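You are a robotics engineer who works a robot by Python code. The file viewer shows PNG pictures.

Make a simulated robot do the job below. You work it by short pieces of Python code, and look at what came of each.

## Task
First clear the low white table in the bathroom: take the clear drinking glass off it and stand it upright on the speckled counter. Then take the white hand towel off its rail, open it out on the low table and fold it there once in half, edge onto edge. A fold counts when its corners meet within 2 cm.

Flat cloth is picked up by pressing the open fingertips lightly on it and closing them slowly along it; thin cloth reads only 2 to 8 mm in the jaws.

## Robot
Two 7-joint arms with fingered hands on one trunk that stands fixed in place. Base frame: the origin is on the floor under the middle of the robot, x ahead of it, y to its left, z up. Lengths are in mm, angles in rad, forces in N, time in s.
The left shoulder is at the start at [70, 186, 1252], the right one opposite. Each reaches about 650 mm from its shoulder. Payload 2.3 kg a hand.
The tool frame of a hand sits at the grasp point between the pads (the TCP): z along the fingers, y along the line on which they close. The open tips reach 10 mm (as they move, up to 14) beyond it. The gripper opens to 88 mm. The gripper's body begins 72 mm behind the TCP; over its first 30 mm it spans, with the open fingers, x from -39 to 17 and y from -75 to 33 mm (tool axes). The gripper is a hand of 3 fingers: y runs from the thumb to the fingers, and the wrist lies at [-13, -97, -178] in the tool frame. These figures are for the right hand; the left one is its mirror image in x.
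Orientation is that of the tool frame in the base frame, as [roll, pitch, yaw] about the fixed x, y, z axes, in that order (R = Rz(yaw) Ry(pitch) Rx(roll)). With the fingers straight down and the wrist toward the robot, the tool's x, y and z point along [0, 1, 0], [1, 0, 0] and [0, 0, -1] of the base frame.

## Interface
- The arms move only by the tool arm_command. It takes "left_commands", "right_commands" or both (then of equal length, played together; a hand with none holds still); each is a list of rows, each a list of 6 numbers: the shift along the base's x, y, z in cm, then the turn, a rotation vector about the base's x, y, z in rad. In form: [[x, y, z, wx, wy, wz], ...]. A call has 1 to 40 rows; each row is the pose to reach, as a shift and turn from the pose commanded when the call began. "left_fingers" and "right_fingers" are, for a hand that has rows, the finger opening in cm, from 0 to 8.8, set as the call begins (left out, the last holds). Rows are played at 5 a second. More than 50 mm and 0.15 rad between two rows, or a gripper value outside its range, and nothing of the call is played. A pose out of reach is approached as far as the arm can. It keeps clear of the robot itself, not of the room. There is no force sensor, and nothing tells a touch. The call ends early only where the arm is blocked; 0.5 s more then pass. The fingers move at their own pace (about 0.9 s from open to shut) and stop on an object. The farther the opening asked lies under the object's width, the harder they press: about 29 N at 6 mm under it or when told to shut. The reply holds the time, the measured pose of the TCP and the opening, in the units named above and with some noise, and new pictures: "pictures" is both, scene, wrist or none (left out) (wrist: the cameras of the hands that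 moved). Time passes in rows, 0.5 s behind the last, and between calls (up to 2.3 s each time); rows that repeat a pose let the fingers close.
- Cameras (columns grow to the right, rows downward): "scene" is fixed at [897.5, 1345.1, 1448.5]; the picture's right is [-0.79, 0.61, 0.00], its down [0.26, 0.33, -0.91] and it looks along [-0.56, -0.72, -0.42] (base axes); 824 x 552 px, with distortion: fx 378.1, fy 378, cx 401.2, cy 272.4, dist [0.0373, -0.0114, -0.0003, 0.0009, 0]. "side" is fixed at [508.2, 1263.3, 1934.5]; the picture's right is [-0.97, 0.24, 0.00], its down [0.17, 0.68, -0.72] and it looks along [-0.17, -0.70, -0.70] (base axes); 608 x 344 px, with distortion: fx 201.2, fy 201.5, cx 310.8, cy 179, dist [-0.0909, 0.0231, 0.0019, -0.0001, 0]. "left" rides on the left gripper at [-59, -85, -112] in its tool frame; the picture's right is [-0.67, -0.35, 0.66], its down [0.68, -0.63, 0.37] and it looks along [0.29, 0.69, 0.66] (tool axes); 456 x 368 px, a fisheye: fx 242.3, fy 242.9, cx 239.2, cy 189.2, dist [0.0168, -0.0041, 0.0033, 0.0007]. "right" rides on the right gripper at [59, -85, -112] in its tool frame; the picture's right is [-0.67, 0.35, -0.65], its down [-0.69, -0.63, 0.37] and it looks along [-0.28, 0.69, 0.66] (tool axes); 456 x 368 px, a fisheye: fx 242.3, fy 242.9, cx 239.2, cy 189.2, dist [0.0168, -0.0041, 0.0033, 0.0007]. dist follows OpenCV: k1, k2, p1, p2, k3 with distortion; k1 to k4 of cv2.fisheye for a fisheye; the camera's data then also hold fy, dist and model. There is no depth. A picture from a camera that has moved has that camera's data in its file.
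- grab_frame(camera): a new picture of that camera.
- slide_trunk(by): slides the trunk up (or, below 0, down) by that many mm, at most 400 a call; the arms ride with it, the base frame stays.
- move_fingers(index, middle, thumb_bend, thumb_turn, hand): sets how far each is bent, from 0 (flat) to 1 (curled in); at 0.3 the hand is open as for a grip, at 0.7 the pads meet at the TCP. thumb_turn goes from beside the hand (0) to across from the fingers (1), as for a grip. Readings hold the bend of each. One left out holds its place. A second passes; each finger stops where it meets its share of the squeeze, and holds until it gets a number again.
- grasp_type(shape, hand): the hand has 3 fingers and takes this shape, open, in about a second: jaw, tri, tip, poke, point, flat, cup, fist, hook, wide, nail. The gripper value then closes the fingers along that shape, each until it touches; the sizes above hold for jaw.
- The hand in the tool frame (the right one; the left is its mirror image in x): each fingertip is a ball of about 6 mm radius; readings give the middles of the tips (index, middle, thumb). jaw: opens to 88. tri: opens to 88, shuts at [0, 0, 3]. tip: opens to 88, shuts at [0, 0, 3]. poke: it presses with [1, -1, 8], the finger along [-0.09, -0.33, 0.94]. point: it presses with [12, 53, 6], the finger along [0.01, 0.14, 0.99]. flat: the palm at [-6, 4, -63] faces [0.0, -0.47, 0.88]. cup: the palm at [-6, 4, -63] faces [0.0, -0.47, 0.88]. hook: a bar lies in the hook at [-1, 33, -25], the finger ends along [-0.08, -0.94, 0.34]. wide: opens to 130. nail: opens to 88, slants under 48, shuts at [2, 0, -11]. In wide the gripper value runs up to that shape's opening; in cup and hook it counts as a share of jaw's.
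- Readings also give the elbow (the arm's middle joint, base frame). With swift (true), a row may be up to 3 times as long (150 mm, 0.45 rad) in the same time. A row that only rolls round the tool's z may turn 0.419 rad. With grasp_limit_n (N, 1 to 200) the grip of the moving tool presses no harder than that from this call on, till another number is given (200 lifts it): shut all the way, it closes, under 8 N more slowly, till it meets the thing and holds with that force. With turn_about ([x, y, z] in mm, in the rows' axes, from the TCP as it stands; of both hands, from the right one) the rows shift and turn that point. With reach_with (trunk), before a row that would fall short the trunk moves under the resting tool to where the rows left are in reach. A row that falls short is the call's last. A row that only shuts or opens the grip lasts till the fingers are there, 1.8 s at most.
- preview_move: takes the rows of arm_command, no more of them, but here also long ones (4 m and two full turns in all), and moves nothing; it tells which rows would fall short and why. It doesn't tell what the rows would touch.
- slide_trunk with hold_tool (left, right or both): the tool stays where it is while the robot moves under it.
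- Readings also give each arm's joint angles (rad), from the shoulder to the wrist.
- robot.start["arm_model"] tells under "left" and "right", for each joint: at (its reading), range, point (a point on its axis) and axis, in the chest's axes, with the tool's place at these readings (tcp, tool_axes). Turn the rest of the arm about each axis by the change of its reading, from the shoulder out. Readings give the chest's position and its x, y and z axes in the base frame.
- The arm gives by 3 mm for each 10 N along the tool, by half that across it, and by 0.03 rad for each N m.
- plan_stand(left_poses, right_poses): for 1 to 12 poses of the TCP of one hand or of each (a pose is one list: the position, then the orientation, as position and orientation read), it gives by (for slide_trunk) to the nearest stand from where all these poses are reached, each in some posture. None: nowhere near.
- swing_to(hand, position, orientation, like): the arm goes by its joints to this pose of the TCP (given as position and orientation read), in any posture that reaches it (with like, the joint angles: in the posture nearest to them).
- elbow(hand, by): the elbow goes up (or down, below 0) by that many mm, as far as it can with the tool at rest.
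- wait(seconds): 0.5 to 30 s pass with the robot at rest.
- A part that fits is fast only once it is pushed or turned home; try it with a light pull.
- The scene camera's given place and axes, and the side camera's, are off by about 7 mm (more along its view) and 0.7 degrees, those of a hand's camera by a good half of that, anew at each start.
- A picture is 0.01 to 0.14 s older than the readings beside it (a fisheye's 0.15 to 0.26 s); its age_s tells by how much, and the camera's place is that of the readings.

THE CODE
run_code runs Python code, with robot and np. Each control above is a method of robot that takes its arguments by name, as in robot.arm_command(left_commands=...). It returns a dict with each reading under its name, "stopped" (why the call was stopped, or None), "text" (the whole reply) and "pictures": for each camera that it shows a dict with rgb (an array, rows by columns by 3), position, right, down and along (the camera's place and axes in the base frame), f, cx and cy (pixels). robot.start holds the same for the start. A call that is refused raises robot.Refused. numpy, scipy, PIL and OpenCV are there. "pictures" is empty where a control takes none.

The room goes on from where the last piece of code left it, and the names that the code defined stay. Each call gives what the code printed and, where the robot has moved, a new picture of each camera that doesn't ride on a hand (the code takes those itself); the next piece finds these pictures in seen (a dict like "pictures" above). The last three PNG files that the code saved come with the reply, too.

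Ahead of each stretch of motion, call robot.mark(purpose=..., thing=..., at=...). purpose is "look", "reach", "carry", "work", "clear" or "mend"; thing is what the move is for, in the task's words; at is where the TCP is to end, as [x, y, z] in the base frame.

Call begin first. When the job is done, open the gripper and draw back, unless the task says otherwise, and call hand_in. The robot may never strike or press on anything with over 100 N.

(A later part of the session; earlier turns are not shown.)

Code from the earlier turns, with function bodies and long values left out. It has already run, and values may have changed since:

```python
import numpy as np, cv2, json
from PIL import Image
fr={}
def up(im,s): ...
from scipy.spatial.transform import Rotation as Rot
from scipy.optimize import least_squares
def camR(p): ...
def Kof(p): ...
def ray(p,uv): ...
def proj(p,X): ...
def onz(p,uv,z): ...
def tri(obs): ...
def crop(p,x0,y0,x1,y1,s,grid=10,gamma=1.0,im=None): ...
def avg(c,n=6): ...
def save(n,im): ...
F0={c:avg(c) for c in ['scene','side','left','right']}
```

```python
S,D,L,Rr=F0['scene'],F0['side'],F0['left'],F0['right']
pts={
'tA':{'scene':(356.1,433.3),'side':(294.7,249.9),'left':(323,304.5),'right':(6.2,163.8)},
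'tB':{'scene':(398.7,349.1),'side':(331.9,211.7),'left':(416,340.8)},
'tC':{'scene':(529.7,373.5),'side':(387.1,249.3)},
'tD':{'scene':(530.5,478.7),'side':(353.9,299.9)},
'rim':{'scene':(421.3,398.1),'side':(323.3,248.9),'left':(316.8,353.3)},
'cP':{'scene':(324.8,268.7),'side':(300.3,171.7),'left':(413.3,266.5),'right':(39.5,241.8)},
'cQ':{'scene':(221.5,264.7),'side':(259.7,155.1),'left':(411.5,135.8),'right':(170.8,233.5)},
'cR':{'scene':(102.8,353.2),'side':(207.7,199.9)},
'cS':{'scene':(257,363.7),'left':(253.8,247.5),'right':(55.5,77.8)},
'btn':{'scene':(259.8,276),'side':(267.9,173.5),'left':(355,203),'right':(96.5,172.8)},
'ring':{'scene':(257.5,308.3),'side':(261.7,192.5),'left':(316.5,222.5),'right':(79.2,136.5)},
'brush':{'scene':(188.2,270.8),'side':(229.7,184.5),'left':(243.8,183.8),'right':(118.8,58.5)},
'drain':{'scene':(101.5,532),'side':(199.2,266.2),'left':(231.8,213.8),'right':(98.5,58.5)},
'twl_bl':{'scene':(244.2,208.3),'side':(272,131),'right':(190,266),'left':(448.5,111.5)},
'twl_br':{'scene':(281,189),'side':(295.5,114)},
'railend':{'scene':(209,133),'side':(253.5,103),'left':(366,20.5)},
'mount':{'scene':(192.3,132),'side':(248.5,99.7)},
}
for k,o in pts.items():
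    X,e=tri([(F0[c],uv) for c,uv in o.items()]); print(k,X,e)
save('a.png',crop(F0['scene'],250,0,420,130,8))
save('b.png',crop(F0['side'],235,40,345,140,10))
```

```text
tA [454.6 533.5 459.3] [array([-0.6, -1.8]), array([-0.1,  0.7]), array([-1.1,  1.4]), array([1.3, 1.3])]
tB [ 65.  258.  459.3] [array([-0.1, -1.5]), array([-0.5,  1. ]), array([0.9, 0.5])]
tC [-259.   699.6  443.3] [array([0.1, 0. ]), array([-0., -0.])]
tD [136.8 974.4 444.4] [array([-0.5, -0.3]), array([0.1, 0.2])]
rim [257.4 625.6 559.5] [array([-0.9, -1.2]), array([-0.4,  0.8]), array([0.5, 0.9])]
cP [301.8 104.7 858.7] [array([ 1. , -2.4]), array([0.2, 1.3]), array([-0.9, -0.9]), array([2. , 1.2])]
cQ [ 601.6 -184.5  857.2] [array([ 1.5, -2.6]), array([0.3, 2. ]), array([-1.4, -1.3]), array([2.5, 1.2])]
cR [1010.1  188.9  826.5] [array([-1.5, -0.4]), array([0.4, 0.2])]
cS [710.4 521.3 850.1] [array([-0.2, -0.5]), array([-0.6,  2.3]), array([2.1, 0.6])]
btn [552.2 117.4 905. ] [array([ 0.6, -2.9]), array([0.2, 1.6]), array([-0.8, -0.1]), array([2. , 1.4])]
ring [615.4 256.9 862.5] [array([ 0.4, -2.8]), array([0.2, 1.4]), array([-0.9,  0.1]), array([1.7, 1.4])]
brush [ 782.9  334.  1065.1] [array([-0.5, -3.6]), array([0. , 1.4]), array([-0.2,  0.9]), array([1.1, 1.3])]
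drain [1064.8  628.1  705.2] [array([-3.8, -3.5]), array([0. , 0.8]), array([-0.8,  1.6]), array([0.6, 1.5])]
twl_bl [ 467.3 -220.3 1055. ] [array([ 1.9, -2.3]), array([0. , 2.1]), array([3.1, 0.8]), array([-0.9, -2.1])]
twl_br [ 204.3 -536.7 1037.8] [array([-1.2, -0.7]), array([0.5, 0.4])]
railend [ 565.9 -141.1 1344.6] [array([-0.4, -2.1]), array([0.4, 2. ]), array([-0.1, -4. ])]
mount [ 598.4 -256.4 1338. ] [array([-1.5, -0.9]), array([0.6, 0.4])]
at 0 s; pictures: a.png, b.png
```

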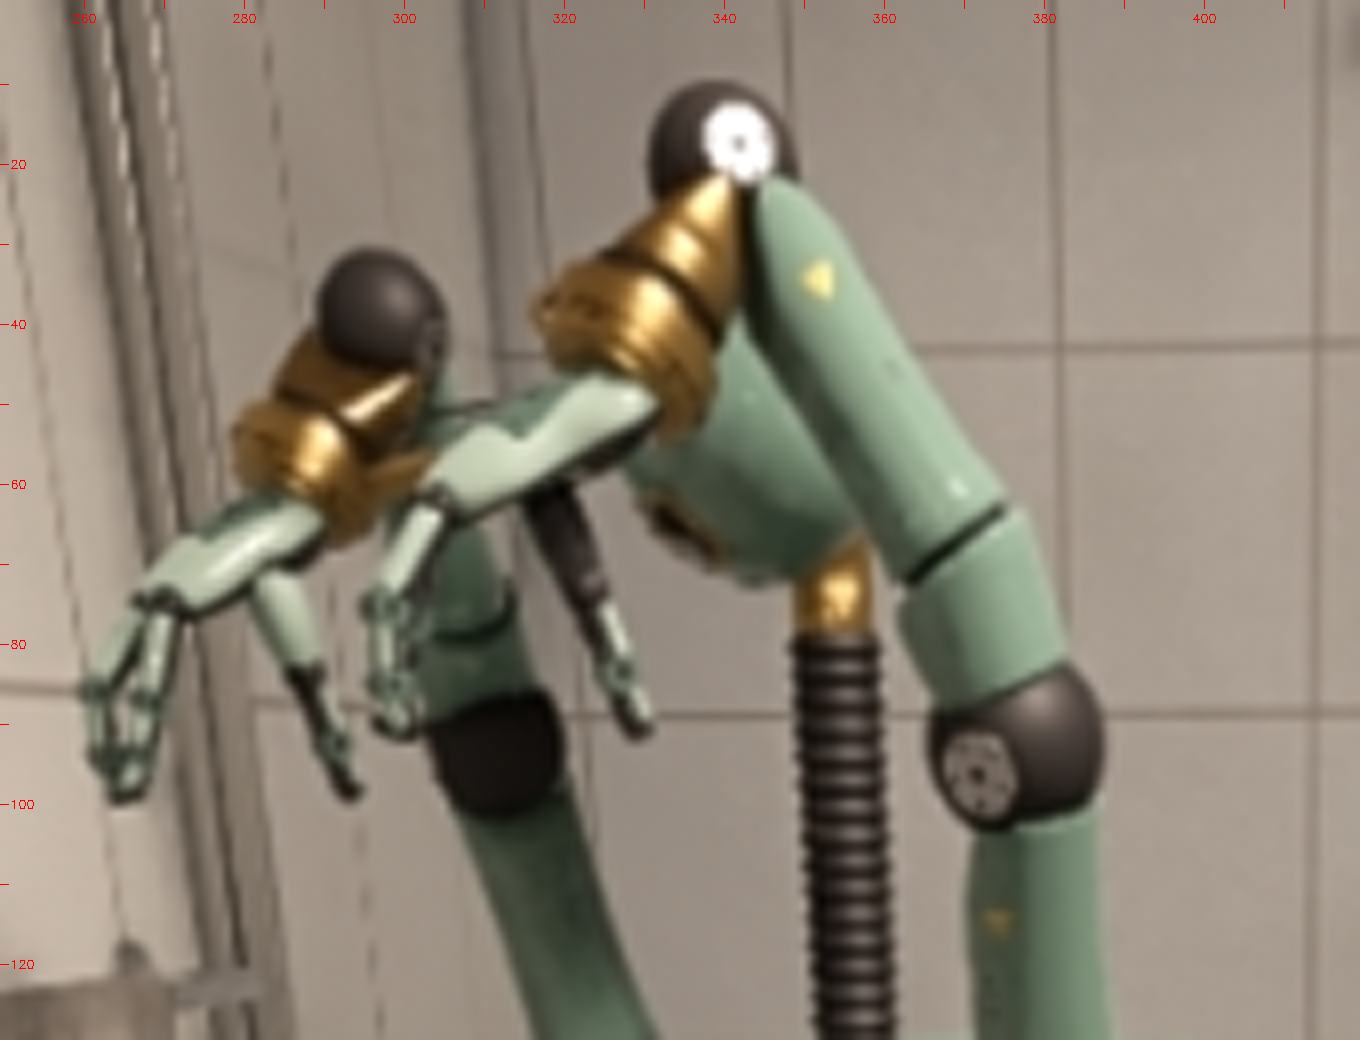

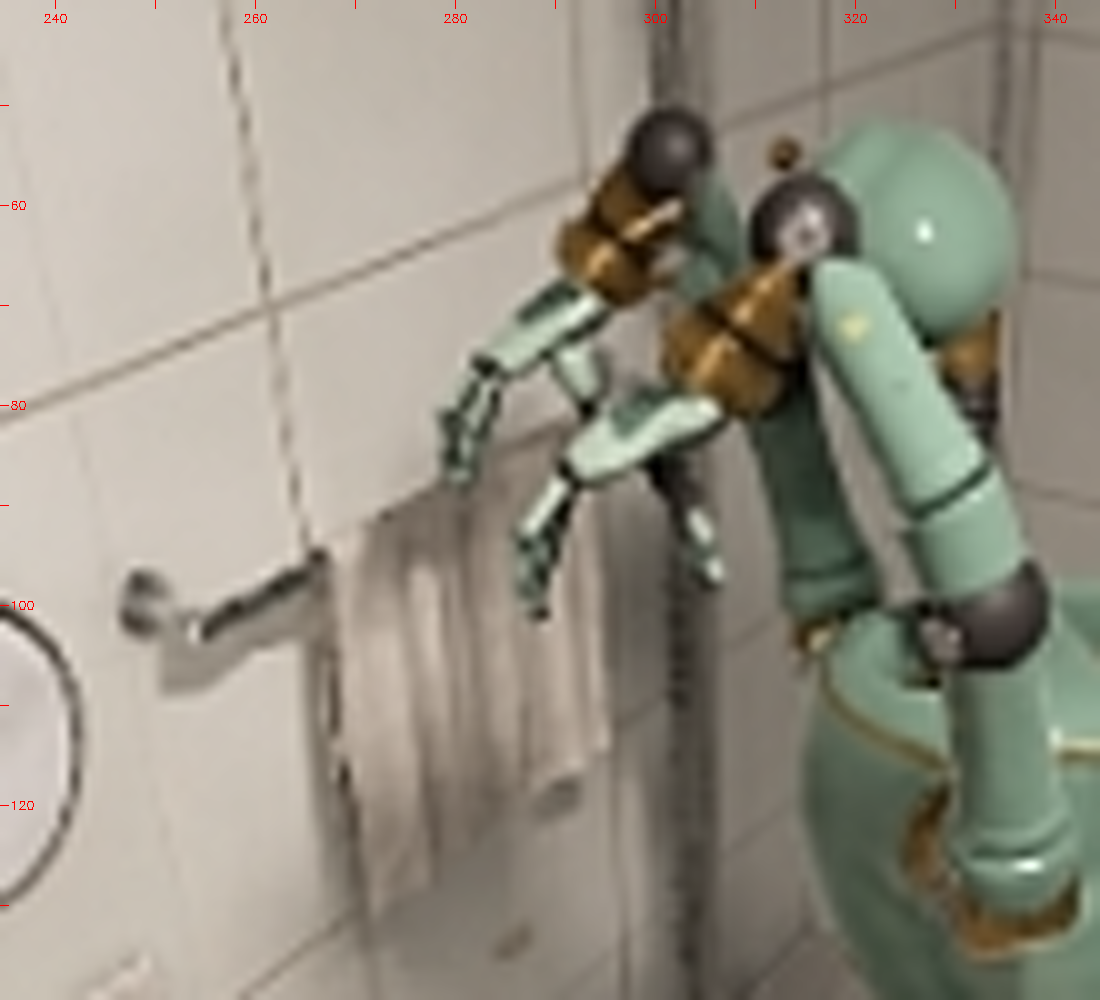

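```python
def toolR(o): return Rot.from_euler('xyz',o).as_matrix()
st=robot.start
def tp(r,h,v): return np.array(r[h+'_position'])+toolR(r[h+'_orientation'])@np.array(v,float)
known=[
 (tp(st,'left',st['left_fingertips'][2]),{'scene':(329.3,90.4),'side':(306,97.3)},1.0),
 (tp(st,'right',st['right_fingertips'][2]),{'scene':(293.1,98.3)},1.0),
 (tp(st,'left',[13,-97,-178]),{'scene':(339.8,18.5),'side':(315,62.1)},1.0),
 (tp(st,'right',[-13,-97,-178]),{'scene':(297,38.3),'side':(301.5,54.4)},1.0),
 (np.array(st['left_elbow']),{'scene':(376.5,92.6),'side':(333,100.5)},1.2),
 (np.array(st['right_elbow']),{'scene':(311.5,93.5)},1.2),
]
for X,o,s in known: print(X,{c:proj(F0[c],X)-uv for c,uv in o.items()})
def adj(p,d):
    q=dict(p); R=camR(p); R2=R@Rot.from_rotvec(d[3:6]).as_matrix()
    q['position']=p['position']+R@d[:3]; q['right'],q['down'],q['along']=R2.T; return q
cams=['scene','side','left','right']
use=['tA','tB','tC','tD','rim','cP','cQ','cR','cS','btn','ring','brush','drain']
X0=np.array([tri([(F0[c],uv) for c,uv in pts[k].items()])[0] for k in use])
def res(v):
    r=[];C={}
    for i,c in enumerate(cams):
        d=v[6*i:6*i+6]; C[c]=adj(F0[c],d); sc=1 if i<2 else 0.6
        r+=list(d[:3]/(np.array([4,4,7])*sc))+list(d[3:]/(0.007*sc))
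    X=dict(zip(use,v[24:].reshape(-1,3)))
    for k in use:
        for c,uv in pts[k].items(): r+=list((proj(C[c],X[k])-uv)/0.6)
    for Xk,o,s in known:
        for c,uv in o.items(): r+=list((proj(C[c],Xk)-uv)/s)
    for g in (['tA','tB','tC','tD'],['cP','cQ','cR','cS']):
        z=np.array([X[k][2] for k in g]); r+=list((z-z.mean())/0.5)
        a,b,c,d=[X[k] for k in g]
        r+=list((a+c-b-d)[:2]/2); r.append((np.linalg.norm(a-c)-np.linalg.norm(b-d))/2)
    return np.array(r)
sol=least_squares(res,np.r_[np.zeros(24),X0.ravel()],x_scale=np.r_[np.tile([1,1,1,.001,.001,.001],4),np.ones(X0.size)],loss='soft_l1')
CD={c:sol.x[6*i:6*i+6] for i,c in enumerate(cams)}
for c in cams: print(c,CD[c][:3],np.degrees(CD[c][3:]).round(2).tolist())
W=dict(zip(use,sol.x[24:].reshape(-1,3)))
C0={c:adj(F0[c],CD[c]) for c in cams}
for k in use: print(k,W[k],[proj(C0[c],W[k])-uv for c,uv in pts[k].items()])
for X,o,s in known: print(X,{c:proj(C0[c],X)-uv for c,uv in o.items()})
for k in ['twl_bl','twl_br','railend','mount']: print(k,tri([(C0[c],uv) for c,uv in pts[k].items()]))
print(np.linalg.norm(W['tA']-W['tB']),np.linalg.norm(W['tA']-W['tD']),np.linalg.norm(W['cP']-W['cQ']),np.linalg.norm(W['cP']-W['cS']))
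```

```text
[ 265.6  190.3 1474.8] {'scene': array([ 3.1, -2.2]), 'side': array([0.2, 3.5])}
[ 272.5  -64.9 1453.1] {'scene': array([ 3.2, -2.1])}
[ 218.4  202.6 1653.7] {'scene': array([4.2, 0.4]), 'side': array([0.4, 4.7])}
[ 225.3  -77.7 1632.2] {'scene': array([ 4.3, -0.2]), 'side': array([0.8, 4.2])}
[ 120.6  244.5 1467.5] {'scene': array([ 4.8, -1.3]), 'side': array([0.8, 2.9])}
[ 135.4 -188.3 1473. ] {'scene': array([ 3.9, -2.7])}
scene [ 0.1 -3.9 -5.1] [-0.13, 0.38, 0.39]
side [0.3 1.2 9.9] [-0.59, 0.11, 0.02]
left [-0.6 -0.   1.6] [-0.59, -0.09, -0.02]
right [-0.6  0.9  0.1] [-0.26, 0.04, -0.16]
tA [451.3 537.4 451.5] [array([-0.2,  0.1]), array([ 0.1, -0.4]), array([-0.4,  0.1]), array([0.4, 0.3])]
tB [ 60.1 266.8 451.5] [array([0. , 0.3]), array([-0.1,  0.1]), array([-0.1,  0.5])]
tC [-249.9  716.3  451.5] [array([-0.1,  0. ]), array([ 0.1, -0.3])]
tD [141.8 986.4 451.5] [array([ 0.1, -0.2]), array([-0.,  0.])]
rim [253.4 633.9 555.8] [array([-0.1,  0.1]), array([ 0.1, -0.1]), array([-0. ,  0.1])]
cP [298.3 109.  851.1] [array([0.1, 0.2]), array([0.3, 0. ]), array([-0.6, -0.6]), array([ 0.1, -0.2])]
cQ [ 596.6 -180.9  851.1] [array([0.8, 0.2]), array([0.3, 0.4]), array([ 0.2, -0.9]), array([0. , 0.5])]
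cR [998.4 229.9 851.1] [array([0. , 0.3]), array([-0.8,  0. ])]
cS [704.9 520.6 851. ] [array([ 0.4, -0.4]), array([0.4, 0.8]), array([ 1.2, -0.6])]
btn [549.  121.7 899.6] [array([-0.1, -0.1]), array([0. , 0.2]), array([-0. , -0.1]), array([-0.1,  0.1])]
ring [612.1 261.2 857.8] [array([0.1, 0. ]), array([0.1, 0.1]), array([-0.2, -0.3]), array([-0.1,  0.1])]
brush [ 779.1  337.8 1062. ] [array([-0.4, -0.2]), array([-0.3, -0.1]), array([0.6, 0.3]), array([-0.5, -0.1])]
drain [1060.5  631.4  701.9] [array([-0.1, -0. ]), array([-0. , -0.3]), array([-0.1,  0.2]), array([-0.4,  0.2])]
[ 265.6  190.3 1474.8] {'scene': array([-0.5, -0.9]), 'side': array([-0.3,  0.3])}
[ 272.5  -64.9 1453.1] {'scene': array([-0.4, -1.1])}
[ 218.4  202.6 1653.7] {'scene': array([0. , 1.8]), 'side': array([-0.1,  0.9])}
[ 225.3  -77.7 1632.2] {'scene': array([0.2, 0.9]), 'side': array([0.3, 0.5])}
[ 120.6  244.5 1467.5] {'scene': array([ 1.1, -0.3]), 'side': array([ 0.6, -0.3])}
[ 135.4 -188.3 1473. ] {'scene': array([ 0.1, -1.8])}
twl_bl (array([ 463.4, -215. , 1051. ]), [array([ 0.5, -0.1]), array([-0.1,  0.2]), array([-0.2, -0.6]), array([ 0.6, -0.9])])
twl_br (array([ 217.8, -449.9, 1056.1]), [array([-0.5, -0.3]), array([0.2, 0.2])])
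railend (array([ 559.4, -125.1, 1343. ]), [array([-0.5,  0.2]), array([0.4, 0.1]), array([-0.8, -0.7])])
mount (array([ 594.6, -191.2, 1344.3]), [array([-0.1, -0.1]), array([0.1, 0. ])])
475.6804186215716 545.2456783537995 415.88535560524775 578.5658670820532
at 0 s; pictures: none, as the robot has not moved
```

```python
wd=(W['cR']-W['cQ']+W['cS']-W['cP']); wd[2]=0; wd/=np.linalg.norm(wd); wn=np.array([-wd[1],wd[0],0]); Q=W['cQ'].copy(); Q[2]=0
print(wd.round(4).tolist(),wn.round(4).tolist())
def wc(X): X=np.array(X)-Q; return np.array([X@wd,X@wn,X[...,2]]).T
def fromwc(a,b,z): return Q+a*wd+b*wn+np.array([0,0,z])
def onwall(p,uv,b):
    d=ray(p,uv); t=(b-(p['position']-Q)@wn)/(d@wn); return p['position']+t*d
def rectwall(p,b,a0=-520,a1=120,z0=980,z1=1420,s=1.5):
    A,Z=np.meshgrid(np.arange(a1,a0,-1/s),np.arange(z1,z0,-1/s))
    X=Q+A[...,None]*wd+b*wn+Z[...,None]*np.array([0,0,1.])
    uv=proj(p,X.reshape(-1,3)).reshape(*A.shape,2).astype(np.float32)
    o=cv2.remap(p['rgb'],uv[...,0],uv[...,1],cv2.INTER_CUBIC)
    for a in range(-500,a1,50):
        x=int((a1-a)*s); cv2.line(o,(x,0),(x,10),(255,0,0)); cv2.putText(o,str(a),(x-15,22),0,.4,(255,0,0))
    for z in range(1000,z1,50):
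        y=int((z1-z)*s); cv2.line(o,(0,y),(10,y),(255,0,0)); cv2.putText(o,str(z),(12,y+4),0,.4,(255,0,0))
    return o
for k in ['twl_bl','twl_br','railend','mount']: print(k,wc(tri([(C0[c],uv) for c,uv in pts[k].items()])[0]))
save('a.png',np.vstack([np.hstack([rectwall(C0['scene'],76),rectwall(C0['side'],76)]),np.hstack([rectwall(C0['left'],76),rectwall(C0['right'],76)])]))
```

```text
[0.701, 0.7131, 0.0] [-0.7131, 0.701, 0.0]
twl_bl [-117.8   71.1 1051. ]
twl_br [-457.5   81.5 1056.1]
railend [  13.7   65.6 1343. ]
mount [  -8.8   -5.8 1344.3]
at 0 s; pictures: a.png
```

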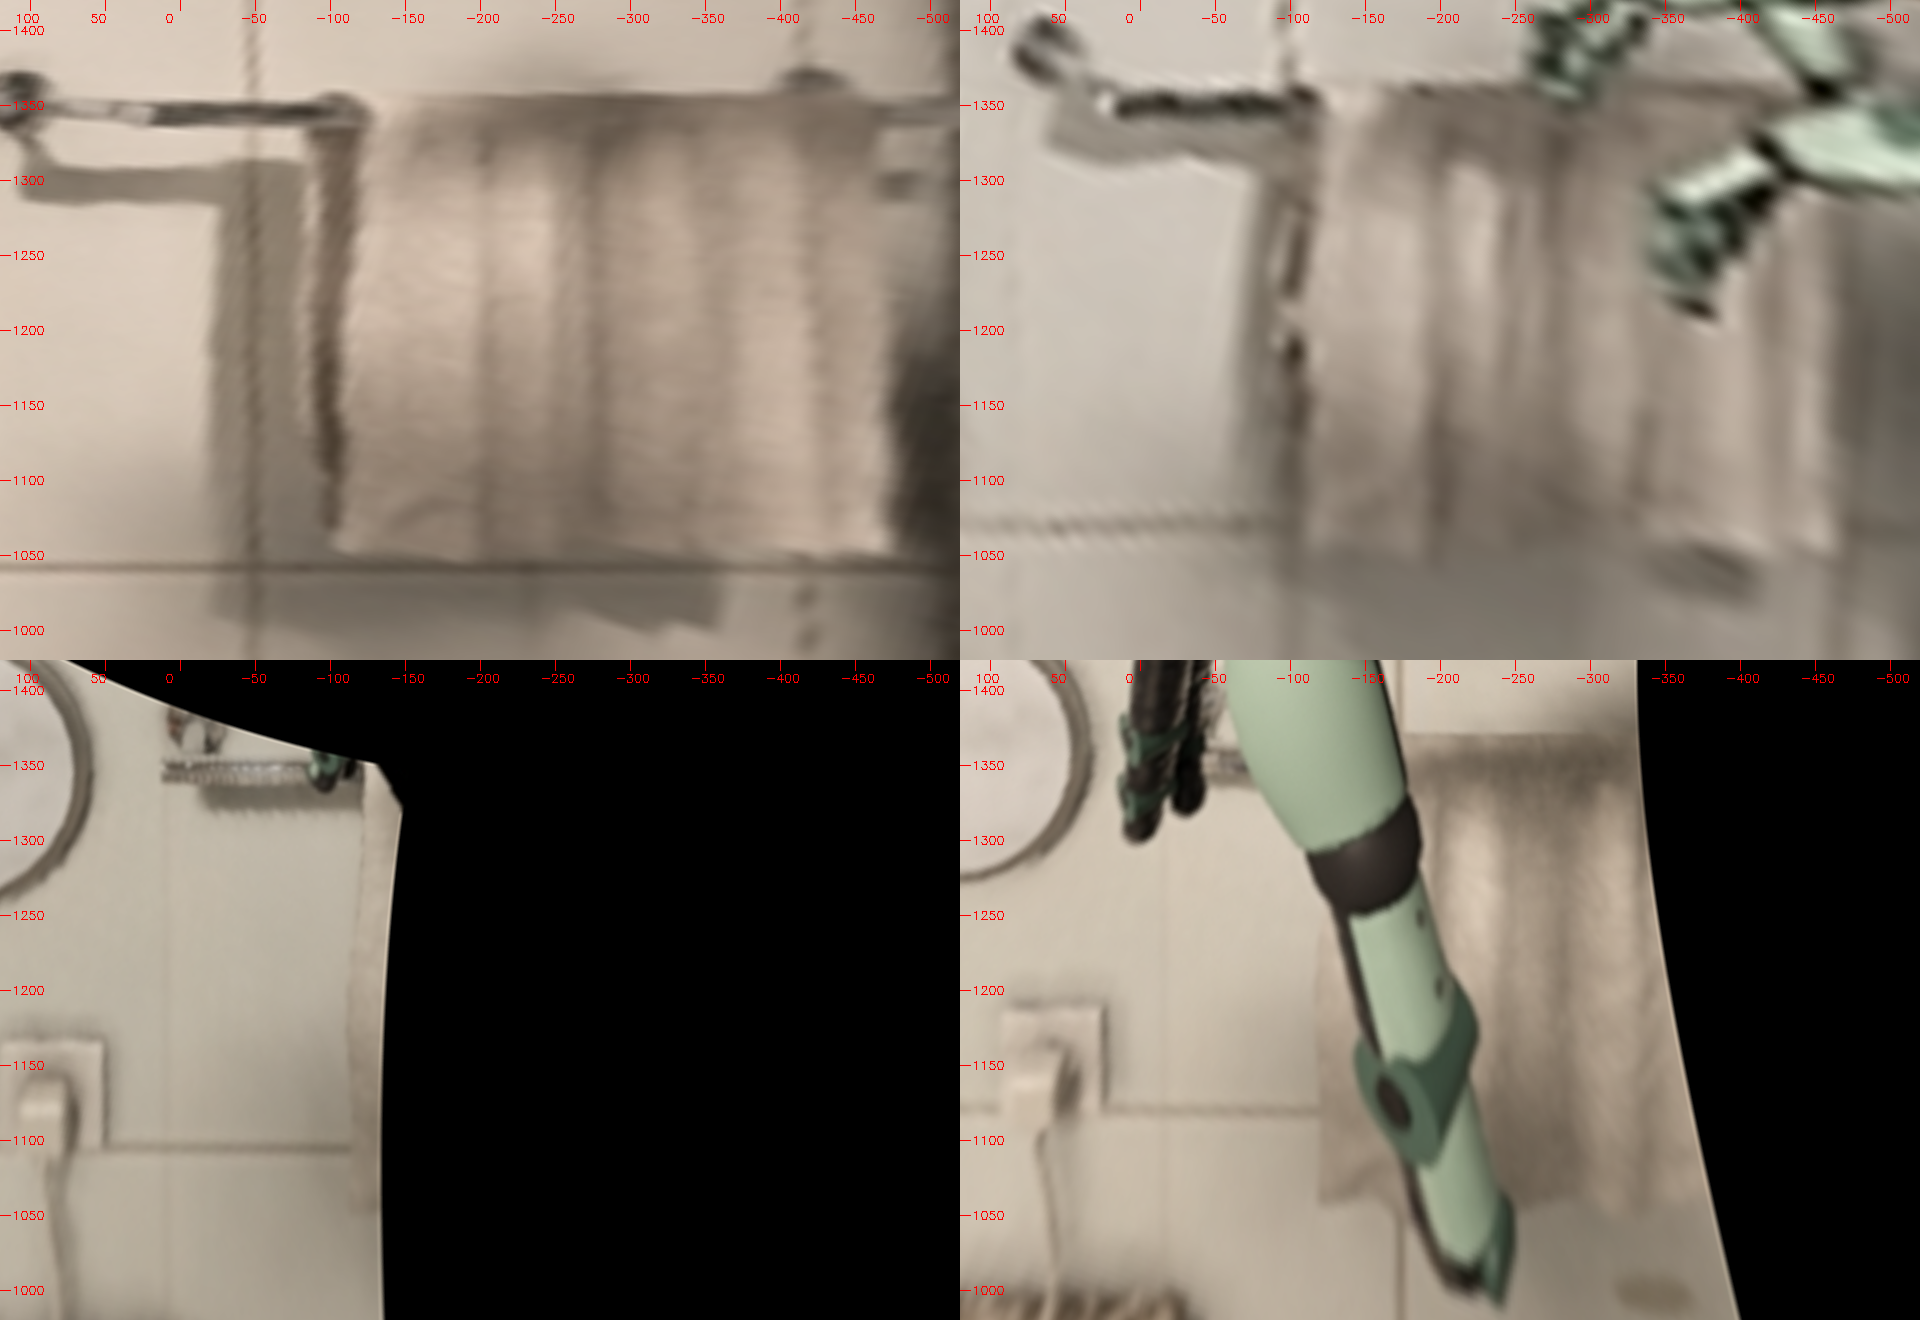

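```python
AM=robot.start['arm_model']
def rodr(a,t):
    K=np.array([[0,-a[2],a[1]],[a[2],0,-a[0]],[-a[1],a[0],0]]); return np.eye(3)+np.sin(t)*K+(1-np.cos(t))*K@K
AMn={h:dict(at=np.array(m['at']),pt=np.array(m['point']),ax=np.array(m['axis'])/np.linalg.norm(m['axis'],axis=1,keepdims=True),tcp=np.array(m['tcp']),R=Rot.from_matrix(np.array(m['tool_axes']).T).as_matrix(),rng=np.array(m['range'])) for h,m in AM.items()}
def fk(h,q,cz=1251.1,full=False):
    m=AMn[h]; R=np.eye(3); t=np.array([3.9,1.0,cz]); P=[];A=[]
    for i in range(7):
        P.append(R@m['pt'][i]+t);A.append(R@m['ax'][i])
        Ri=rodr(m['ax'][i],q[i]-m['at'][i]); t=t+R@(m['pt'][i]-Ri@m['pt'][i]); R=R@Ri
    p=R@m['tcp']+t; Rt=R@m['R']
    return (p,Rt,np.array(P),np.array(A)) if full else (p,Rt)
def ik(h,p,R,cz,q0,it=60,margin=0.03):
    m=AMn[h]; q=np.array(q0,float); lo=m['rng'][:,0]+margin; hi=m['rng'][:,1]-margin; q=np.clip(q,lo,hi)
    for _ in range(it):
        pp,RR,P,A=fk(h,q,cz,True)
        e=np.r_[(p-pp)/200,Rot.from_matrix(R@RR.T).as_rotvec()]
        if np.linalg.norm(e)<1e-3: break
        J=np.vstack([np.cross(A,pp-P).T/200,A.T]); free=np.ones(7,bool)
        for _ in range(3):
            Jf=J*free; dq=Jf.T@np.linalg.solve(Jf@Jf.T+2e-3*np.eye(6),e)
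            bad=((q<=lo+1e-6)&(dq<0))|((q>=hi-1e-6)&(dq>0))
            if not bad.any(): break
            free&=~bad
        n=np.abs(dq).max()
        if n>0.4: dq*=0.4/n
        q=np.clip(q+dq,lo,hi)
    pp,RR=fk(h,q,cz)
    return q,np.linalg.norm(p-pp),Rot.from_matrix(R@RR.T).magnitude()
for h in ['left','right']:
    p,R,P,A=fk(h,AMn[h]['at'],full=True); print(p,np.linalg.norm(P[3]-P[1]),np.linalg.norm(P[5]-P[3]),np.linalg.norm(P[5]-P[1]),np.linalg.norm(p-P[5]))
    p,R,P,A=fk(h,np.zeros(7),full=True); print(p,'\n',R.round(2).tolist(),'\n',P,'\n',A)
tu=W['tA']-W['tB']+W['tD']-W['tC']; tu[2]=0; tu/=np.linalg.norm(tu); tv=np.array([-tu[1],tu[0],0]); TB=W['tB'].copy(); TB[2]=0; ZT=451.5
def T(u,v,h=0): return TB+u*tu+v*tv+np.array([0,0,ZT+h])
def tc(X): X=np.array(X,float)-TB; return np.array([X@tu,X@tv,X[...,2]-ZT]).T
print([tc(W[k]) for k in ['tA','tB','tC','tD','rim']],tc([70,186,0]),tc([70,-186,0]),tc([0,0,0]),tc(W['cP']),tc(W['cS']))
save('a.png',crop(F0['scene'],210,115,295,220,12,gamma=1.3))
```

```text
[ 310.3  187.3 1477.2] 230.0172602219233 212.47301005068854 427.79445999217893 202.83121061611797
[ 42.5 173.8 610.7] 
 [[-0.0, 0.8, -0.6], [1.0, 0.0, 0.0], [0.0, -0.6, -0.8]] 
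 [[  70.4  132.2 1251.1]
 [  70.4  185.9 1251.2]
 [  70.6  186.  1182.5]
 [  48.1  186.1 1022.3]
 [  71.2  186.2  954.7]
 [  71.5  186.3  811.1]
 [  71.7  186.3  756.1]] 
 [[ 0. -1. -0.]
 [ 1.  0.  0.]
 [-0. -0.  1.]
 [-0.  1.  0.]
 [-0. -0.  1.]
 [ 0. -1. -0.]
 [-0. -0.  1.]]
[ 318.2  -66.5 1454. ] 229.93020680197733 212.39486811126108 422.5727393005849 202.8890583545598
[  42.4 -172.7  610.5] 
 [[0.0, 0.8, -0.6], [1.0, 0.0, 0.0], [0.0, -0.6, -0.8]] 
 [[  70.4 -132.2 1250.9]
 [  70.4 -185.9 1250.8]
 [  70.6 -185.9 1182.2]
 [  48.  -185.8 1022. ]
 [  71.2 -185.7  954.5]
 [  71.6 -185.5  810.9]
 [  71.7 -185.5  756. ]] 
 [[ 0. -1. -0.]
 [-1.  0. -0.]
 [ 0.  0. -1.]
 [ 0.  1.  0.]
 [ 0.  0. -1.]
 [-0. -1. -0.]
 [ 0.  0. -1.]]
[array([475.7,   0.4,   0. ]), array([0., 0., 0.]), array([  0.4, 546. ,   0. ]), array([476.2, 545.6,  -0. ]), array([367.7, 192.3, 104.3])] [ -37.7  -72.1 -451.5] [-249.1 -378.2 -451.5] [-201.  -185.4 -451.5] [ 106.4 -265.3  399.6] [ 674.9 -157.6  399.5]
at 0 s; pictures: a.png
```

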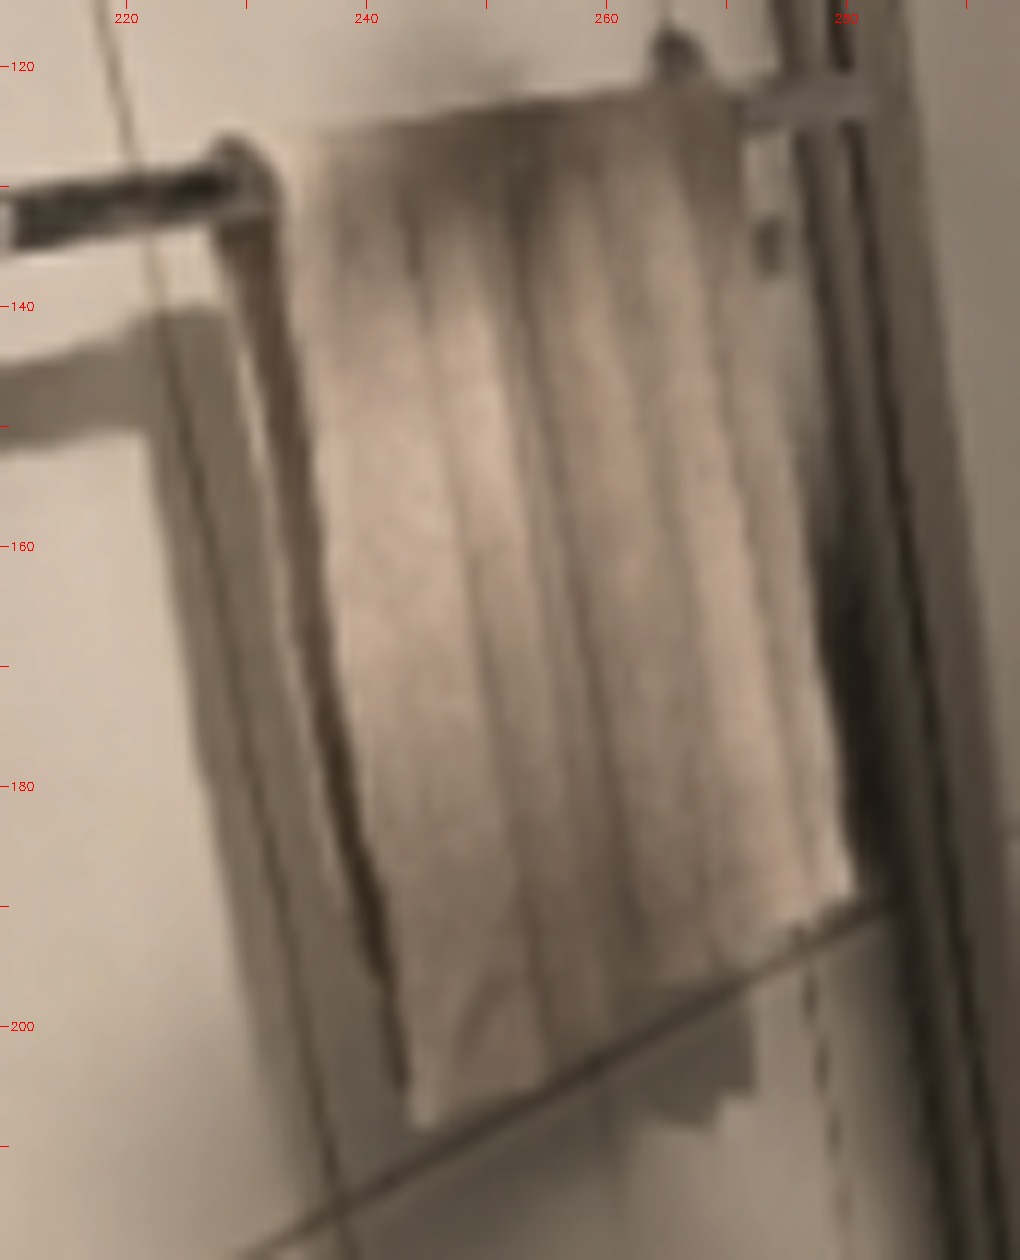

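```python
import time, shutil, os
print(shutil.which('gcc'), shutil.which('cc'), os.cpu_count())
try:
    import numba; print('numba',numba.__version__)
except Exception as e: print(e)
def rectplane(p,O,e1,e2,r1,r2,s=1.5,step=50):
    A,B=np.meshgrid(np.arange(r1[0],r1[1],1/s),np.arange(r2[1],r2[0],-1/s))
    X=O+A[...,None]*e1+B[...,None]*e2
    uv=proj(p,X.reshape(-1,3)).reshape(*A.shape,2).astype(np.float32)
    o=cv2.remap(p['rgb'],uv[...,0],uv[...,1],cv2.INTER_CUBIC)
    o[((X-p['position'])@p['along'])<0]=0
    if step:
        for a in range(int(np.ceil(r1[0]/step))*step,int(r1[1]),step):
            x=int((a-r1[0])*s); cv2.line(o,(x,0),(x,10),(255,0,0)); cv2.putText(o,str(a),(x-12,22),0,.4,(255,0,0))
        for b in range(int(np.ceil(r2[0]/step))*step,int(r2[1]),step):
            y=int((r2[1]-b)*s); cv2.line(o,(0,y),(10,y),(255,0,0)); cv2.putText(o,str(b),(12,y+4),0,.4,(255,0,0))
    return o
save('a.png',np.hstack([rectplane(C0[c],Q+[0,0,851],wd,wn,(-50,620),(-30,470),1.3) for c in ['left','right']]))
def circ(c,r,n=60): t=np.linspace(0,2*np.pi,n); return np.array(c)+np.c_[r*np.cos(t),r*np.sin(t),0*t]
def draw(o,p,X,x0,y0,s,col=(0,0,255),dots=False):
    uv=(np.atleast_2d(proj(p,X))-[x0,y0]+0.5)*s
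    if dots:
        for q in uv: cv2.circle(o,tuple(int(v) for v in q),3,col,-1)
    else: cv2.polylines(o,[np.round(uv).astype(np.int32)],False,col,1,cv2.LINE_AA)
G=W['rim'].copy(); ims=[]
for c,(x0,y0) in {'scene':(396,385),'side':(298,226),'left':(295,318)}.items():
    o=crop(C0[c],x0,y0,x0+50,y0+50,12,gamma=2)
    draw(o,C0[c],circ(G,33),x0,y0,12); draw(o,C0[c],circ([G[0],G[1],ZT],26),x0,y0,12); ims.append(o)
save('b.png',np.hstack(ims))
```

```text
None None 2
No module named 'numba'
at 0 s; pictures: a.png, b.png
```

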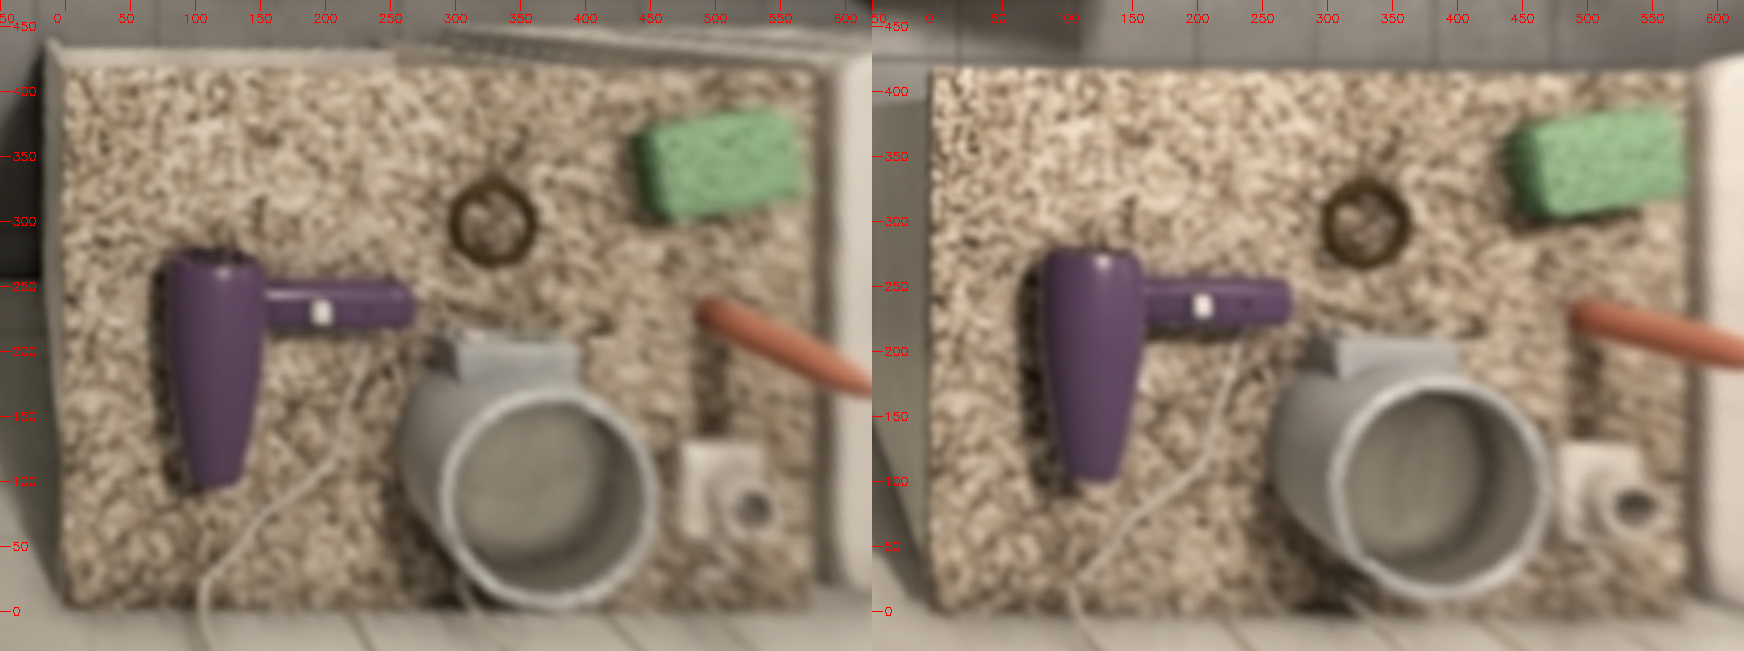

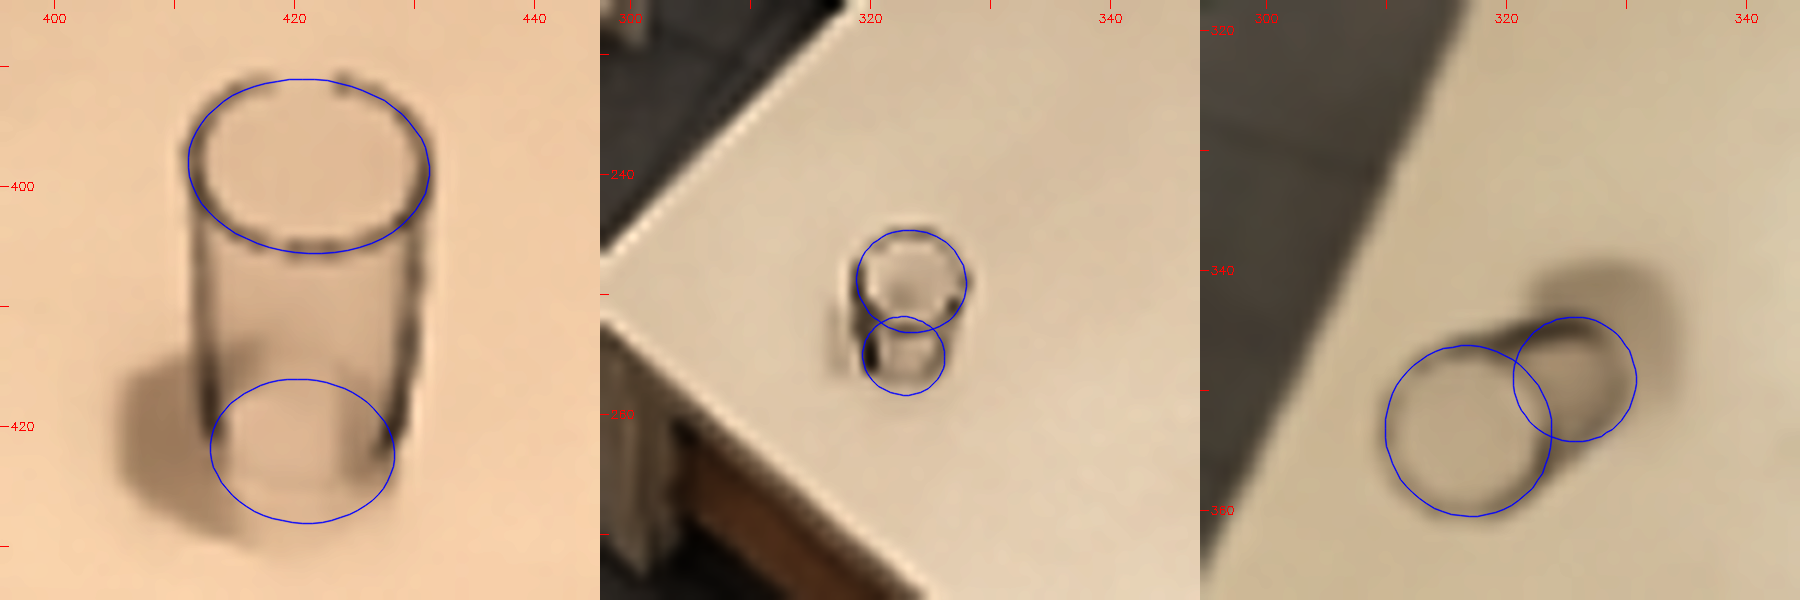

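```python
from scipy.interpolate import CubicSpline, PchipInterpolator
from scipy.spatial.transform import RotationSpline, Slerp
last=dict(robot.start)
CMD={h:[np.array(last[h+'_position'],float),toolR(last[h+'_orientation'])] for h in ['left','right']}
def eul(R): return Rot.from_matrix(R).as_euler('xyz').tolist()
def meas(h,r=None):
    r=r or last; return np.array(r[h+'_position'],float),toolR(r[h+'_orientation'])
def sync(h): CMD[h]=list(meas(h))
def show(r,hs=('left',)):
    for h in hs:
        p,R=meas(h,r)
        print(h,'p',p,'err',p-CMD[h][0],'rot err %.3f'%Rot.from_matrix(R@CMD[h][1].T).magnitude(),'w',r[h+'_gripper_width'],'q',r[h+'_joint angles'],'elbow',r[h+'_elbow'])
    print('t',r['t'],'chest',r['chest position'],'stopped',r['stopped'])
def path(h,wps,step=40,rstep=0.12,n=None,ease=True,start=None):
    p0,R0=start or CMD[h]
    P=[p0];Rs=[R0]
    for p,R in wps: P.append(np.array(p,float)); Rs.append(Rs[-1] if R is None else R)
    P=np.array(P); RR=Rot.from_matrix(np.array(Rs))
    seg=np.maximum(np.linalg.norm(np.diff(P,axis=0),axis=1)/step,(RR[1:]*RR[:-1].inv()).magnitude()/rstep)+1e-6
    s=np.r_[0,np.cumsum(seg)]
    fp=PchipInterpolator(s,P,axis=0); fr_=Slerp(s,RR)
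    ss=np.linspace(0,s[-1],600); ss[-1]=s[-1]
    d=np.maximum(np.linalg.norm(np.diff(fp(ss),axis=0),axis=1)/step,(fr_(ss[1:])*fr_(ss[:-1]).inv()).magnitude()/rstep)
    cum=np.r_[0,np.cumsum(d)]; Lc=cum[-1]
    N=n or int(np.ceil(Lc+(1.5 if ease and Lc>1 else 0)))
    N=max(N,1)
    v=np.ones(N)
    if ease and N>=4: v[0]=0.5; v[-1]=0.35; v[-2]=0.75
    tt=np.cumsum(v)/v.sum()*Lc
    si=np.clip(np.interp(tt,cum,ss),0,s[-1])
    return [(fp(x),fr_(x).as_matrix()) for x in si]
def rows(h,ps):
    p0,R0=CMD[h]
    return [list(map(float,np.r_[(p-p0)/10,Rot.from_matrix(R@R0.T).as_rotvec()])) for p,R in ps]
def prev(**hs):
    r=robot.preview_move(**{h+'_commands':rows(h,ps) for h,ps in hs.items()}); print(r['text']); return r
def play(left=None,right=None,lf=None,rf=None,pictures=None,quiet=False,**kw):
    global last
    hs={h:ps for h,ps in (('left',left),('right',right)) if ps}
    a={h+'_commands':rows(h,ps) for h,ps in hs.items()}
    if lf is not None: a['left_fingers']=lf/10
    if rf is not None: a['right_fingers']=rf/10
    if pictures: a['pictures']=pictures
    r=robot.arm_command(**a,**kw); last=r
    for h,ps in hs.items(): CMD[h]=[np.array(ps[-1][0]),np.array(ps[-1][1])]
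    if not quiet: show(r,hs)
    if r['stopped']: print('TEXT',r['text'])
    return r
def slide(by,**kw):
    global last
    z0=last['chest position'][2]; r=robot.slide_trunk(by=by,**kw); last=r
    for h in CMD:
        if kw.get('hold_tool') not in (h,'both'): CMD[h][0]=CMD[h][0]+[0,0,by]
    show(r,('left','right')); return r
def Rside(yaw,pitch):  # left hand, handshake pose, degrees
    y,p=np.radians([yaw,pitch]); z=np.array([np.cos(y)*np.cos(p),np.sin(y)*np.cos(p),-np.sin(p)]); yy=np.array([-np.sin(y),np.cos(y),0]); return np.c_[np.cross(yy,z),yy,z]
Gg=np.array([G[0],G[1],ZT+70]); Rg=Rside(45,20)
Gp=fromwc(205,345,851+70); Rp=Rside(-20,20)
print(Gg,Gp)
print(robot.plan_stand(left_poses=[list(Gg)+eul(Rg),list(Gp)+eul(Rp)])['text'])
for p,R in [(Gg,Rg),(Gp,Rp)]:
    for q0 in ([0.5,0.8,0,1,0,0,0],[1.5,0.8,1,1,-1,-1,0],[0.5,.8,-1,1,1,0,0]):
        q,e,a=ik('left',p,R,851,q0); print(q.round(2).tolist(),round(e,1),round(a,3),fk('left',q,851,True)[2][3])
robot.mark(purpose='reach',thing='clear drinking glass',at=list(map(float,Gg)))
r=slide(-400)
print(r['text'])
F1={c:avg(c,4) for c in ['left','right']}
save('a.png',up(np.hstack([F1['left']['rgb'],F1['right']['rgb']]),2))
```

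```text
[253.4 633.9 521.5] [494.3 207.2 921. ]
by: -500.0
[2.92, 2.19, -0.26, 1.06, -0.46, 1.04, 0.44] 0.0 0.0 [ 61.6 369.4 712.5]
[2.94, 2.54, 0.86, 0.82, -2.83, -0.02, 1.73] 36.7 0.34 [ 49.4 330.6 673.5]
[1.06, 1.0, 0.37, 1.06, 0.45, 1.04, 1.3] 0.0 0.0 [174.1 374.2 769.3]
[2.94, -0.37, -0.24, 2.08, 0.04, 0.34, 1.75] 12.9 0.022 [ 135.4  107.8 1057.4]
[2.39, 0.91, 1.16, 2.1, -2.32, -1.42, 2.89] 0.0 0.0 [184.6 352.8 960.6]
[2.94, -0.37, -0.31, 2.06, 2.83, -0.31, -1.08] 13.0 0.053 [ 135.1  109.1 1057.9]
left p [ 313.5  189.1 1077. ] err [-1.8 -0.6  1.4] rot err 0.002 w 87.7 q [2.96, 0.353, 1.089, 0.744, -0.965, -1.957, 0.339] elbow [119.7, 248.7, 1068.6]
right p [ 320.7  -64.5 1055. ] err [-1.6  0.7  0.9] rot err 0.000 w 87.4 q [2.897, 0.113, 1.225, 0.826, -0.908, -1.854, 0.686] elbow [133.3, -191.5, 1073.4]
t 5.4 chest [2.0, 1.5, 854.0] stopped None
t: 5.4
left_position: [313.5, 189.1, 1077.0]
left_orientation: [-3.141, 0.001, 1.57]
left_gripper_width: 87.7
left_shape: jaw
left_bend: [0.3, 0.3, 0.3, 0.97]
left_fingertips: [[-4.7, 49.3, 1.9], [8.7, 50.3, 2.9], [0.6, -49.7, 0.8]]
left_joint angles: [2.96, 0.353, 1.089, 0.744, -0.965, -1.957, 0.339]
left_elbow: [119.7, 248.7, 1068.6]
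right_position: [320.7, -64.5, 1055.0]
right_orientation: [3.142, 0.002, 1.569]
right_gripper_width: 87.4
right_shape: jaw
right_bend: [0.3, 0.3, 0.3, 0.97]
right_fingertips: [[5.1, 49.0, 2.1], [-9.2, 50.1, 2.8], [0.2, -49.8, 1.0]]
right_joint angles: [2.897, 0.113, 1.225, 0.826, -0.908, -1.854, 0.686]
right_elbow: [133.3, -191.5, 1073.4]
trunk travel left (down, up): [-410.0, 430.0]
chest position: [2.0, 1.5, 854.0]
chest axes: [[1.0, 0.0, -0.0025], [0.0, 1.0, -0.001], [0.0025, 0.001, 1.0]]
at 5 s; pictures: scene, side, a.png
```

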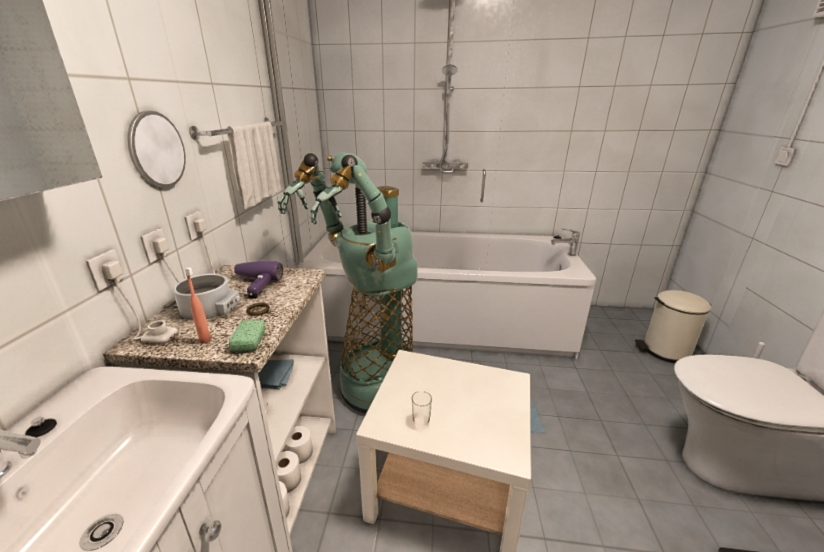

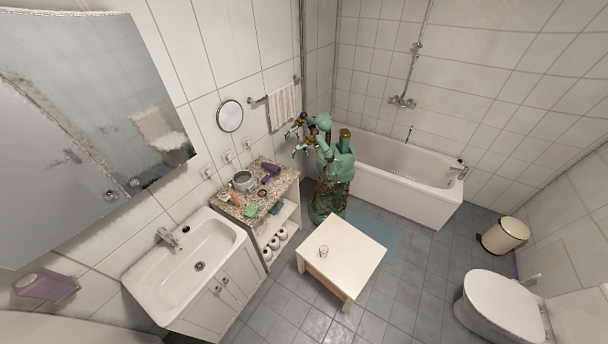

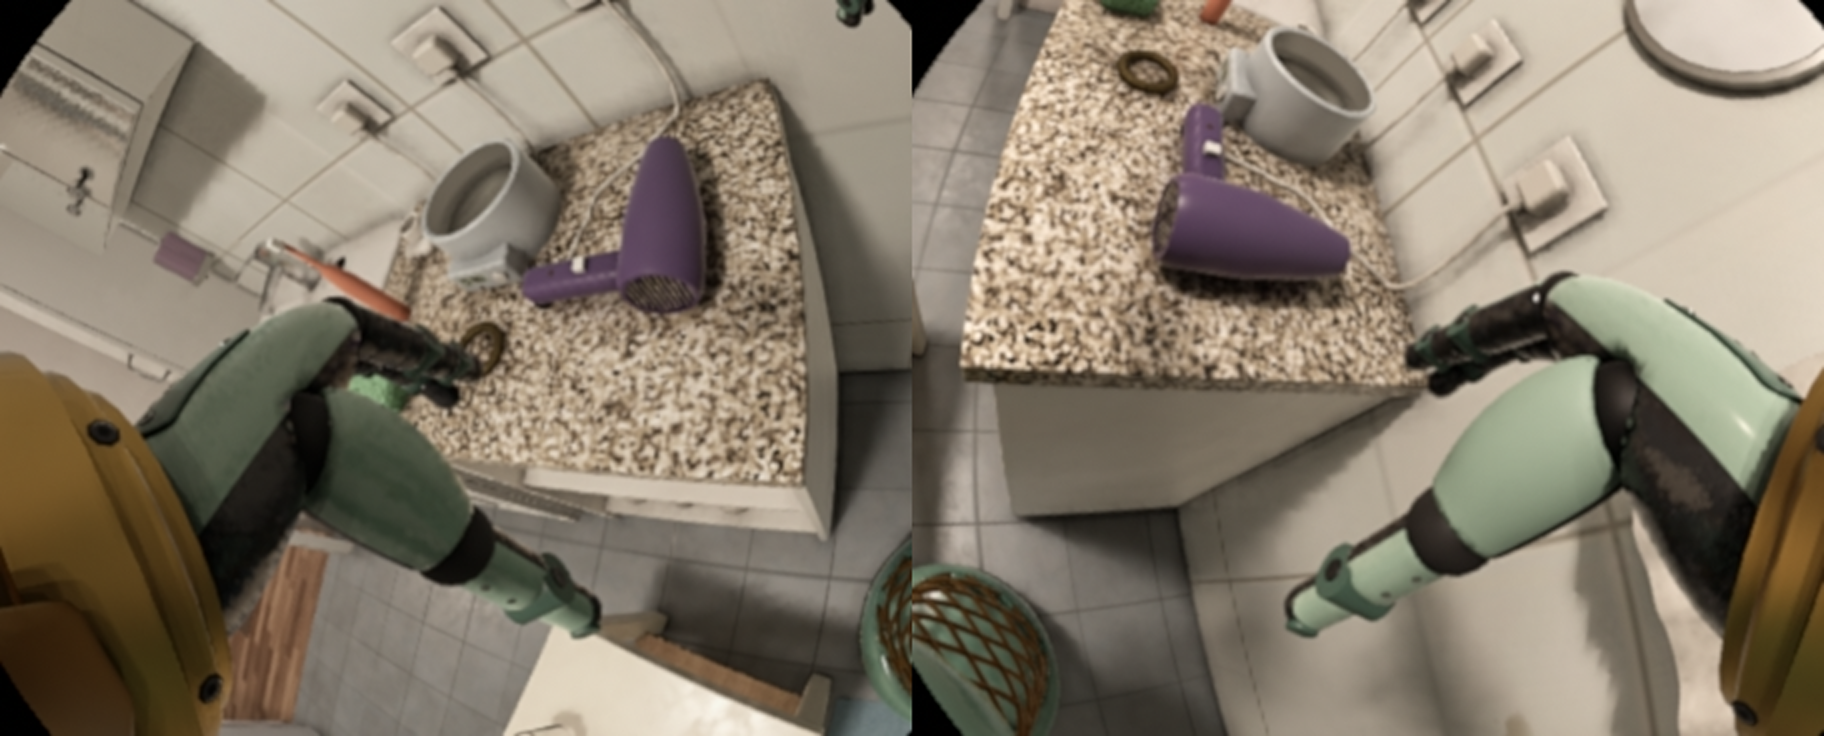

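```python
def cam(c,n=4): return adj(avg(c,n),CD[c])
S1=cam('scene',10); D1=cam('side',10)
save('a.png',np.hstack([crop(S1,210,110,295,225,9,gamma=1.5),crop(D1,250,70,307,139,15,gamma=1.5)]))
hz=np.array([np.cos(np.radians(45)),np.sin(np.radians(45)),0])
pre=Gg-hz*85+[0,0,35]
R0=CMD['left'][1]
sl=Slerp([0,1],Rot.from_matrix([R0,Rg]))
ps=path('left',[([300,400,930],sl(0.45).as_matrix()),([225,540,690],sl(0.85).as_matrix()),(pre,Rg)])
print(len(ps)); r=prev(left=ps); print(r.keys())
```

```text
23
left hand would fall short: row 14, 15, 16, 17, 18, 19, 20, 21, 22, 23 (row 14: joint 4 at its end (1 is at the shoulder); short by 23.0 mm and 0.087 rad; another posture of the arm reaches the last pose; with reach_with the robot looks for a place from which the rows are in reach)
left fingertips at the last pose, as now bent (base frame): [[159.0, 609.0, 561.0], [155.0, 607.0, 548.0], [227.0, 537.0, 557.0]]
dict_keys(['stopped', 'text', 'left hand would fall short', 'left fingertips at the last pose, as now bent (base frame)', 'pictures'])
at 5 s; pictures: scene, side, a.png
```

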